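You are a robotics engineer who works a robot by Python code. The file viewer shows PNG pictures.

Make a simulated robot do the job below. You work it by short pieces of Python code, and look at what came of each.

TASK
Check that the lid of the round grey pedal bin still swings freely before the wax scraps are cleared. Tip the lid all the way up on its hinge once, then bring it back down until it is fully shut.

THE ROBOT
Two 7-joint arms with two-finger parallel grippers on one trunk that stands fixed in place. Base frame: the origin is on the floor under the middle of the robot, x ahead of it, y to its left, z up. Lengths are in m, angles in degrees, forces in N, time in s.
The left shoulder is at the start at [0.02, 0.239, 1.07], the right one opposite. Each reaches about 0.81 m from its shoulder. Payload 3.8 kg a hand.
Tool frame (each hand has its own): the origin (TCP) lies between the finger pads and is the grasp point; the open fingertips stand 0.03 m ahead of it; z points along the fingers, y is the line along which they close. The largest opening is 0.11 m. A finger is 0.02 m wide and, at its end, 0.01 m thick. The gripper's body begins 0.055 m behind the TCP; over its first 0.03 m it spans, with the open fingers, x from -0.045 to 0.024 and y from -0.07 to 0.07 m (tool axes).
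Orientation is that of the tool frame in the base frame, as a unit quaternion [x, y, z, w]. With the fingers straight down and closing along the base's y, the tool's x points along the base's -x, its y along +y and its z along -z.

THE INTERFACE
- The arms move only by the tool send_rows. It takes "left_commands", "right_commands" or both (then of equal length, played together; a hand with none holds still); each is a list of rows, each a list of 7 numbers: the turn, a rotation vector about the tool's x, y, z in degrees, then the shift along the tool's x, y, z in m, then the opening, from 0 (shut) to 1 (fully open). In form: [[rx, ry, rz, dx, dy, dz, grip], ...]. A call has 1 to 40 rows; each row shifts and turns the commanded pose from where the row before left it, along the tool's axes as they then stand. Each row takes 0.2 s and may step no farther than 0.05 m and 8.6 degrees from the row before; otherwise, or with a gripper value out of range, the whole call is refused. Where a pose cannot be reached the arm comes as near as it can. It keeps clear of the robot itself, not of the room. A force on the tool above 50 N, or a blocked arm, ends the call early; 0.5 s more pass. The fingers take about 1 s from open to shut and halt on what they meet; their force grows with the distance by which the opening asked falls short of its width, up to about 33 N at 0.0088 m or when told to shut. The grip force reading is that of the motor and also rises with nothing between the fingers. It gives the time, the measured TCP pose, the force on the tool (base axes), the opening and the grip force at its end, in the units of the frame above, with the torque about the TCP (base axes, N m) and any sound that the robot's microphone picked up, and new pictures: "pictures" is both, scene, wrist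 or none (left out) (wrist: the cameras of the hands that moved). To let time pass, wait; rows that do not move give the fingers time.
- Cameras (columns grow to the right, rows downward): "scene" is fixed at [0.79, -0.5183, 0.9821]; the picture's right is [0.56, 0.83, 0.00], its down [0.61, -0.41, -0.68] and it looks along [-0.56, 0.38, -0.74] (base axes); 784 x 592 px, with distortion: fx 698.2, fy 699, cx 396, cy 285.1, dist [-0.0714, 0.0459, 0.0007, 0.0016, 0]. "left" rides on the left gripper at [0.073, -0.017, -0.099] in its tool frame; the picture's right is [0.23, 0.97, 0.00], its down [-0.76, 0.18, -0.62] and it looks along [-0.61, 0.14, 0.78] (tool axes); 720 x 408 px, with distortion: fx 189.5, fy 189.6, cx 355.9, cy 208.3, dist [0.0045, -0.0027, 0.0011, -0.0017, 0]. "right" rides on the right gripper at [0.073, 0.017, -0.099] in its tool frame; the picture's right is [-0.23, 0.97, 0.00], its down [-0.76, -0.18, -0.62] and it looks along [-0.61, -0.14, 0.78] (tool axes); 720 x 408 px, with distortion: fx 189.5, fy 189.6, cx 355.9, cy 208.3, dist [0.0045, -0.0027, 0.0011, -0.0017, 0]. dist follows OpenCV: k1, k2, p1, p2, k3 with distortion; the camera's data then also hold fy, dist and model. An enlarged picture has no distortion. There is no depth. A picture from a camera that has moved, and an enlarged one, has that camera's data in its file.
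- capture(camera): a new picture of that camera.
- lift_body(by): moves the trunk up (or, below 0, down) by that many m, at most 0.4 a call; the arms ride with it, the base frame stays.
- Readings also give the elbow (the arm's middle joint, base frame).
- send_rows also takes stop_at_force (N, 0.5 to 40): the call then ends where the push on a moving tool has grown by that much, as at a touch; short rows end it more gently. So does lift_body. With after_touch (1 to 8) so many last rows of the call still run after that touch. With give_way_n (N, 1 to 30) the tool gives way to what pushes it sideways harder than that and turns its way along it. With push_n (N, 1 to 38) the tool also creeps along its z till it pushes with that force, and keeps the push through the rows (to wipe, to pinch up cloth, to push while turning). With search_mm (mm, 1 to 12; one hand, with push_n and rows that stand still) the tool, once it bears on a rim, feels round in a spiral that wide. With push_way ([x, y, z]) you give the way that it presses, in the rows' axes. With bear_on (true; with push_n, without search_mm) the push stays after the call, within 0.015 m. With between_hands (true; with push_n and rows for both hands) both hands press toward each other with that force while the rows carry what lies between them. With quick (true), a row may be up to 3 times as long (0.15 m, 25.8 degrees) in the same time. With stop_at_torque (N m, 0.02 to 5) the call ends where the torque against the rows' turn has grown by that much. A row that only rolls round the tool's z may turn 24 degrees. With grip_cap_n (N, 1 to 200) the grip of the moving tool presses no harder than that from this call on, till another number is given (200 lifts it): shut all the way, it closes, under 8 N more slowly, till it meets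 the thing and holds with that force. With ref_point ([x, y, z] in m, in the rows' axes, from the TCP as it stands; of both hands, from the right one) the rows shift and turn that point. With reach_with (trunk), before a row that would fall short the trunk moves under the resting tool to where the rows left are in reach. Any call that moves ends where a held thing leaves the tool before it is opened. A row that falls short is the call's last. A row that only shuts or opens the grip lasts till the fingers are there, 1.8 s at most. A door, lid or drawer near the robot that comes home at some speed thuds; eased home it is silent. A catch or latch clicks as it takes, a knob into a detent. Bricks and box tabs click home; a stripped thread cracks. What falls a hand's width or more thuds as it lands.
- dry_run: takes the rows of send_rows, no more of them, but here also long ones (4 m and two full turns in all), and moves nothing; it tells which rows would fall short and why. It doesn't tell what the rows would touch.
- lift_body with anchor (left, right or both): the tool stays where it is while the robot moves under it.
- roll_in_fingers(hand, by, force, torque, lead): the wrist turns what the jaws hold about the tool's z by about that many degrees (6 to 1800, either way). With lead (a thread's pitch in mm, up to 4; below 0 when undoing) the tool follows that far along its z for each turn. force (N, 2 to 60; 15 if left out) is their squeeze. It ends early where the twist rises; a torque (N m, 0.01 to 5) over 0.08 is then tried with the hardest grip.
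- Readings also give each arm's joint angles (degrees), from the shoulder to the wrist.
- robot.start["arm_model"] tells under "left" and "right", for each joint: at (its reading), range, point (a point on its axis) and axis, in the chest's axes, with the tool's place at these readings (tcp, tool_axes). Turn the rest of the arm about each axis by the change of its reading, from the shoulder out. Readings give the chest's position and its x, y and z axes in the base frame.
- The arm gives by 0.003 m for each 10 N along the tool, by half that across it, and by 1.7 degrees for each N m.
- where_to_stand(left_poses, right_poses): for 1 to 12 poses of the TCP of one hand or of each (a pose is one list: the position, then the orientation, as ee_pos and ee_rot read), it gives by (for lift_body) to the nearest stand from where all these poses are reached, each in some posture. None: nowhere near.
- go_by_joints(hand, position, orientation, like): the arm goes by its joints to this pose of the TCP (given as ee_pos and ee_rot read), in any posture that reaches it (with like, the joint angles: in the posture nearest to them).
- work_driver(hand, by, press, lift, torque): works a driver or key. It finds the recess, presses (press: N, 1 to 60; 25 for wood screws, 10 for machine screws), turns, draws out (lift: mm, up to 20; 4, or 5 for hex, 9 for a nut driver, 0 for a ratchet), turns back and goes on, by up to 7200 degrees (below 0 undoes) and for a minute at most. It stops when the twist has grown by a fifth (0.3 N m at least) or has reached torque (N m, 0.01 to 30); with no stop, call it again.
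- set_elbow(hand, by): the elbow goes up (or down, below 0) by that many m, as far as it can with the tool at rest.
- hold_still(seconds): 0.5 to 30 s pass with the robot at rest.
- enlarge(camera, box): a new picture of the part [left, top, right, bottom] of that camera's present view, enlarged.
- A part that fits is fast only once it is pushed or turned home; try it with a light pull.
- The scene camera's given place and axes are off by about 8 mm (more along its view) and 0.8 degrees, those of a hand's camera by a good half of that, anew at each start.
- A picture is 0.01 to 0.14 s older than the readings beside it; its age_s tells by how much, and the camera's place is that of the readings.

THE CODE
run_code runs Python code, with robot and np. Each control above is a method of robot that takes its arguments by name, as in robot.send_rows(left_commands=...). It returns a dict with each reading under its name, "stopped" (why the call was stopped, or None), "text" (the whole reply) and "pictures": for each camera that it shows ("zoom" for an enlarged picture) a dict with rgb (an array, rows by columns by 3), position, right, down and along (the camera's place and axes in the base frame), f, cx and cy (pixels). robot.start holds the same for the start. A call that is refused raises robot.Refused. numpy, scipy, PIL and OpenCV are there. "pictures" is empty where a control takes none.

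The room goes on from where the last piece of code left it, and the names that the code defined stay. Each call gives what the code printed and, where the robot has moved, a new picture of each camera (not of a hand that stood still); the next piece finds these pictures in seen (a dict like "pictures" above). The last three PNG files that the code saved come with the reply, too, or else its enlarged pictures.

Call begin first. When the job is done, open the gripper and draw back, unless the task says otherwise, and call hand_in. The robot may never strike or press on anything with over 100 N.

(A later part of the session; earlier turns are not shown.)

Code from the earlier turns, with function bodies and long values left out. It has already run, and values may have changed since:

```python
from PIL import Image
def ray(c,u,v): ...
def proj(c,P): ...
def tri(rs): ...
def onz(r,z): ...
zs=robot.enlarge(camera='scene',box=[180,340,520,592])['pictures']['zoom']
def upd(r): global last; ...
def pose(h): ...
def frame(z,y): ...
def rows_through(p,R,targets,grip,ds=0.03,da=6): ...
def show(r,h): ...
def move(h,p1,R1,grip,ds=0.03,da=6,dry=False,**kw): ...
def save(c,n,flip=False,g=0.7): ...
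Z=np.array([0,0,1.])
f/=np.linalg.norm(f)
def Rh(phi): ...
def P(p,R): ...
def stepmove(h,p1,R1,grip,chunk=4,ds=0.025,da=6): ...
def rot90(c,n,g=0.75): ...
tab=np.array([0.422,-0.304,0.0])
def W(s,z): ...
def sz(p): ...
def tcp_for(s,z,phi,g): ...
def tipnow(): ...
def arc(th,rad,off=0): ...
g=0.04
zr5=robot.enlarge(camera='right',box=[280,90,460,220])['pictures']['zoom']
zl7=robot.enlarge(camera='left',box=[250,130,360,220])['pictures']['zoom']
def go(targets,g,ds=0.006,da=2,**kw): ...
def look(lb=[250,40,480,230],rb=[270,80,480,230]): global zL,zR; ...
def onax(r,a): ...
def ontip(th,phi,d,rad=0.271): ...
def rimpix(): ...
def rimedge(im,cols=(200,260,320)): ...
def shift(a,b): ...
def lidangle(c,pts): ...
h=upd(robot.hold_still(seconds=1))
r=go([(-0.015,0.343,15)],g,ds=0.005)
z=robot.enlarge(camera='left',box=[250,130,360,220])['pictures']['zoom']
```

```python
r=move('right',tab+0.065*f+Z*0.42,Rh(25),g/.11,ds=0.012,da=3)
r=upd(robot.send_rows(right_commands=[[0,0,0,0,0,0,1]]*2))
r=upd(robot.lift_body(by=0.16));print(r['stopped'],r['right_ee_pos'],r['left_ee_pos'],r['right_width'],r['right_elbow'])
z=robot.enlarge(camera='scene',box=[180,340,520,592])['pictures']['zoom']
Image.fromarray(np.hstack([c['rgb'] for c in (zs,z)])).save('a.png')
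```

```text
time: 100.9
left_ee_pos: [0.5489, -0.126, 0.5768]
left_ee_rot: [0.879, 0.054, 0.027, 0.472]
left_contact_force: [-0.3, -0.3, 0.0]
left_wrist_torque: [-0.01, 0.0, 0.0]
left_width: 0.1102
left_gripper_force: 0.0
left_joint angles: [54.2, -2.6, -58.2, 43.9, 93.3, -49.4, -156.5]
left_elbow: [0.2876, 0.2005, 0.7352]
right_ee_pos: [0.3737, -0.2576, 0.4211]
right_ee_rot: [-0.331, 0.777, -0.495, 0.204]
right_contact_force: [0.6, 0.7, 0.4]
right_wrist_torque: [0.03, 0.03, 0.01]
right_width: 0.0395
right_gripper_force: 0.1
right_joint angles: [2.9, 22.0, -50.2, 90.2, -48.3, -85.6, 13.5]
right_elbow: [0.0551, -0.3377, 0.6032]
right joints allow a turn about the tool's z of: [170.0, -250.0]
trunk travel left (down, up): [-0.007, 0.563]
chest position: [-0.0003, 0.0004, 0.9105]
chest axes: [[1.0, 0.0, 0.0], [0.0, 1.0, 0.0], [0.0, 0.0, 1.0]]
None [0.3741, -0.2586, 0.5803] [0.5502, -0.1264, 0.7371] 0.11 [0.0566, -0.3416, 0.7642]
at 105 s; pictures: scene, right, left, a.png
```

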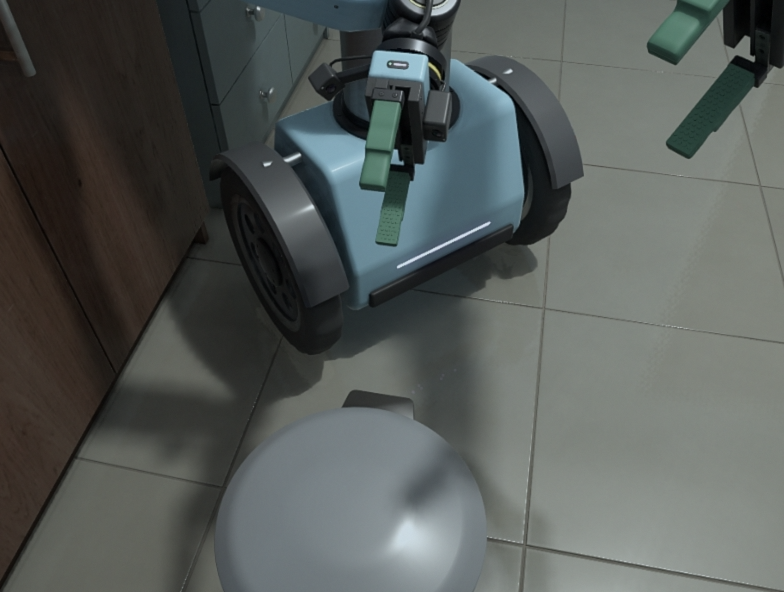

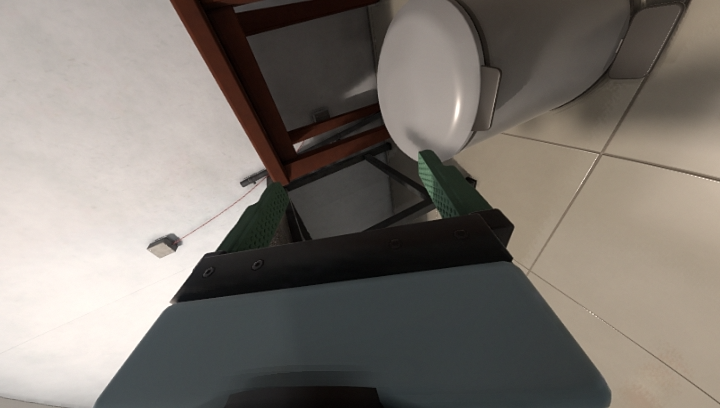

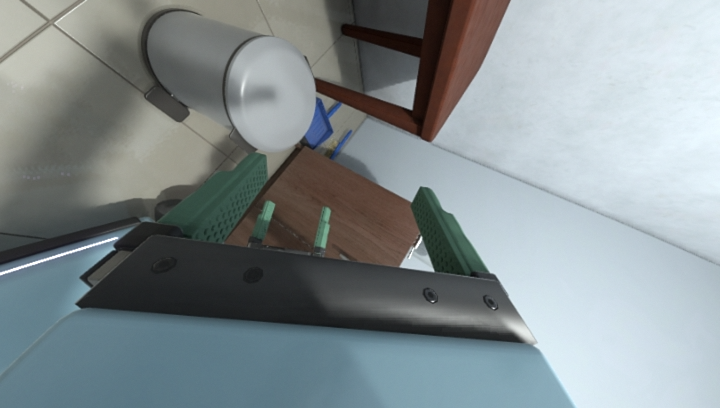

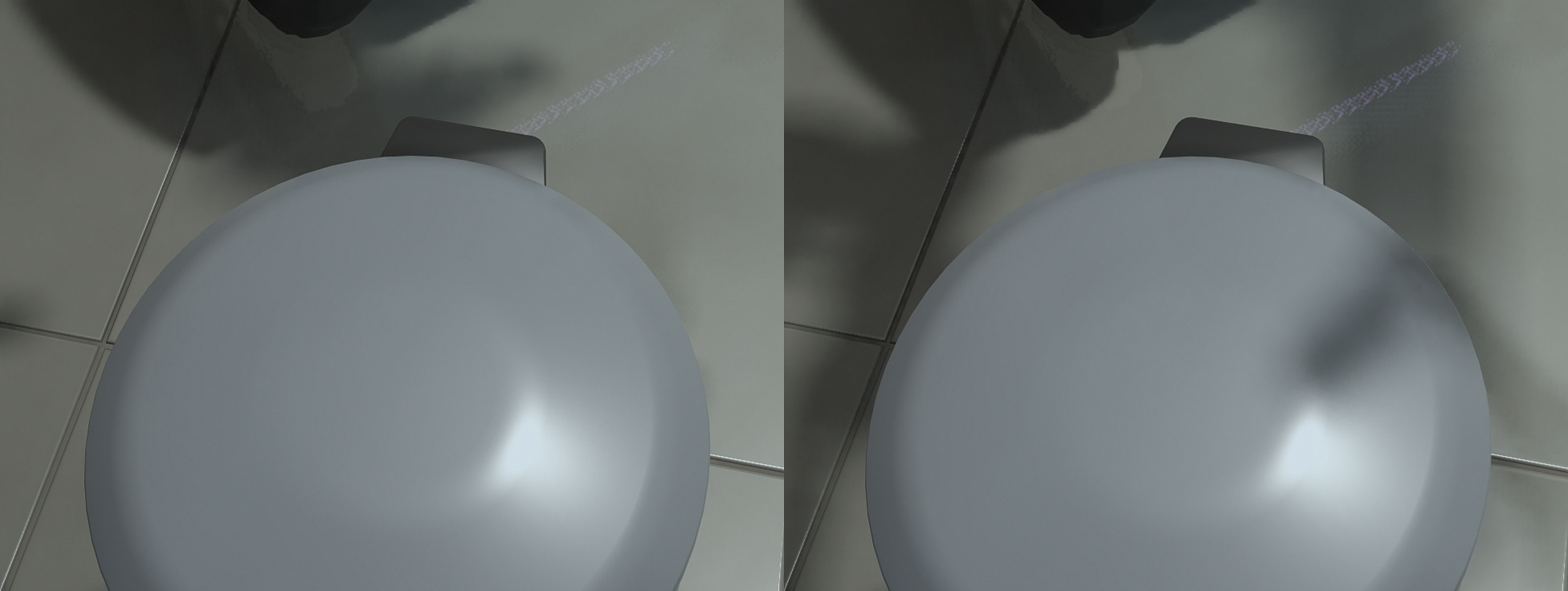

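Request:
hand_in()

```text
Handed in.
```

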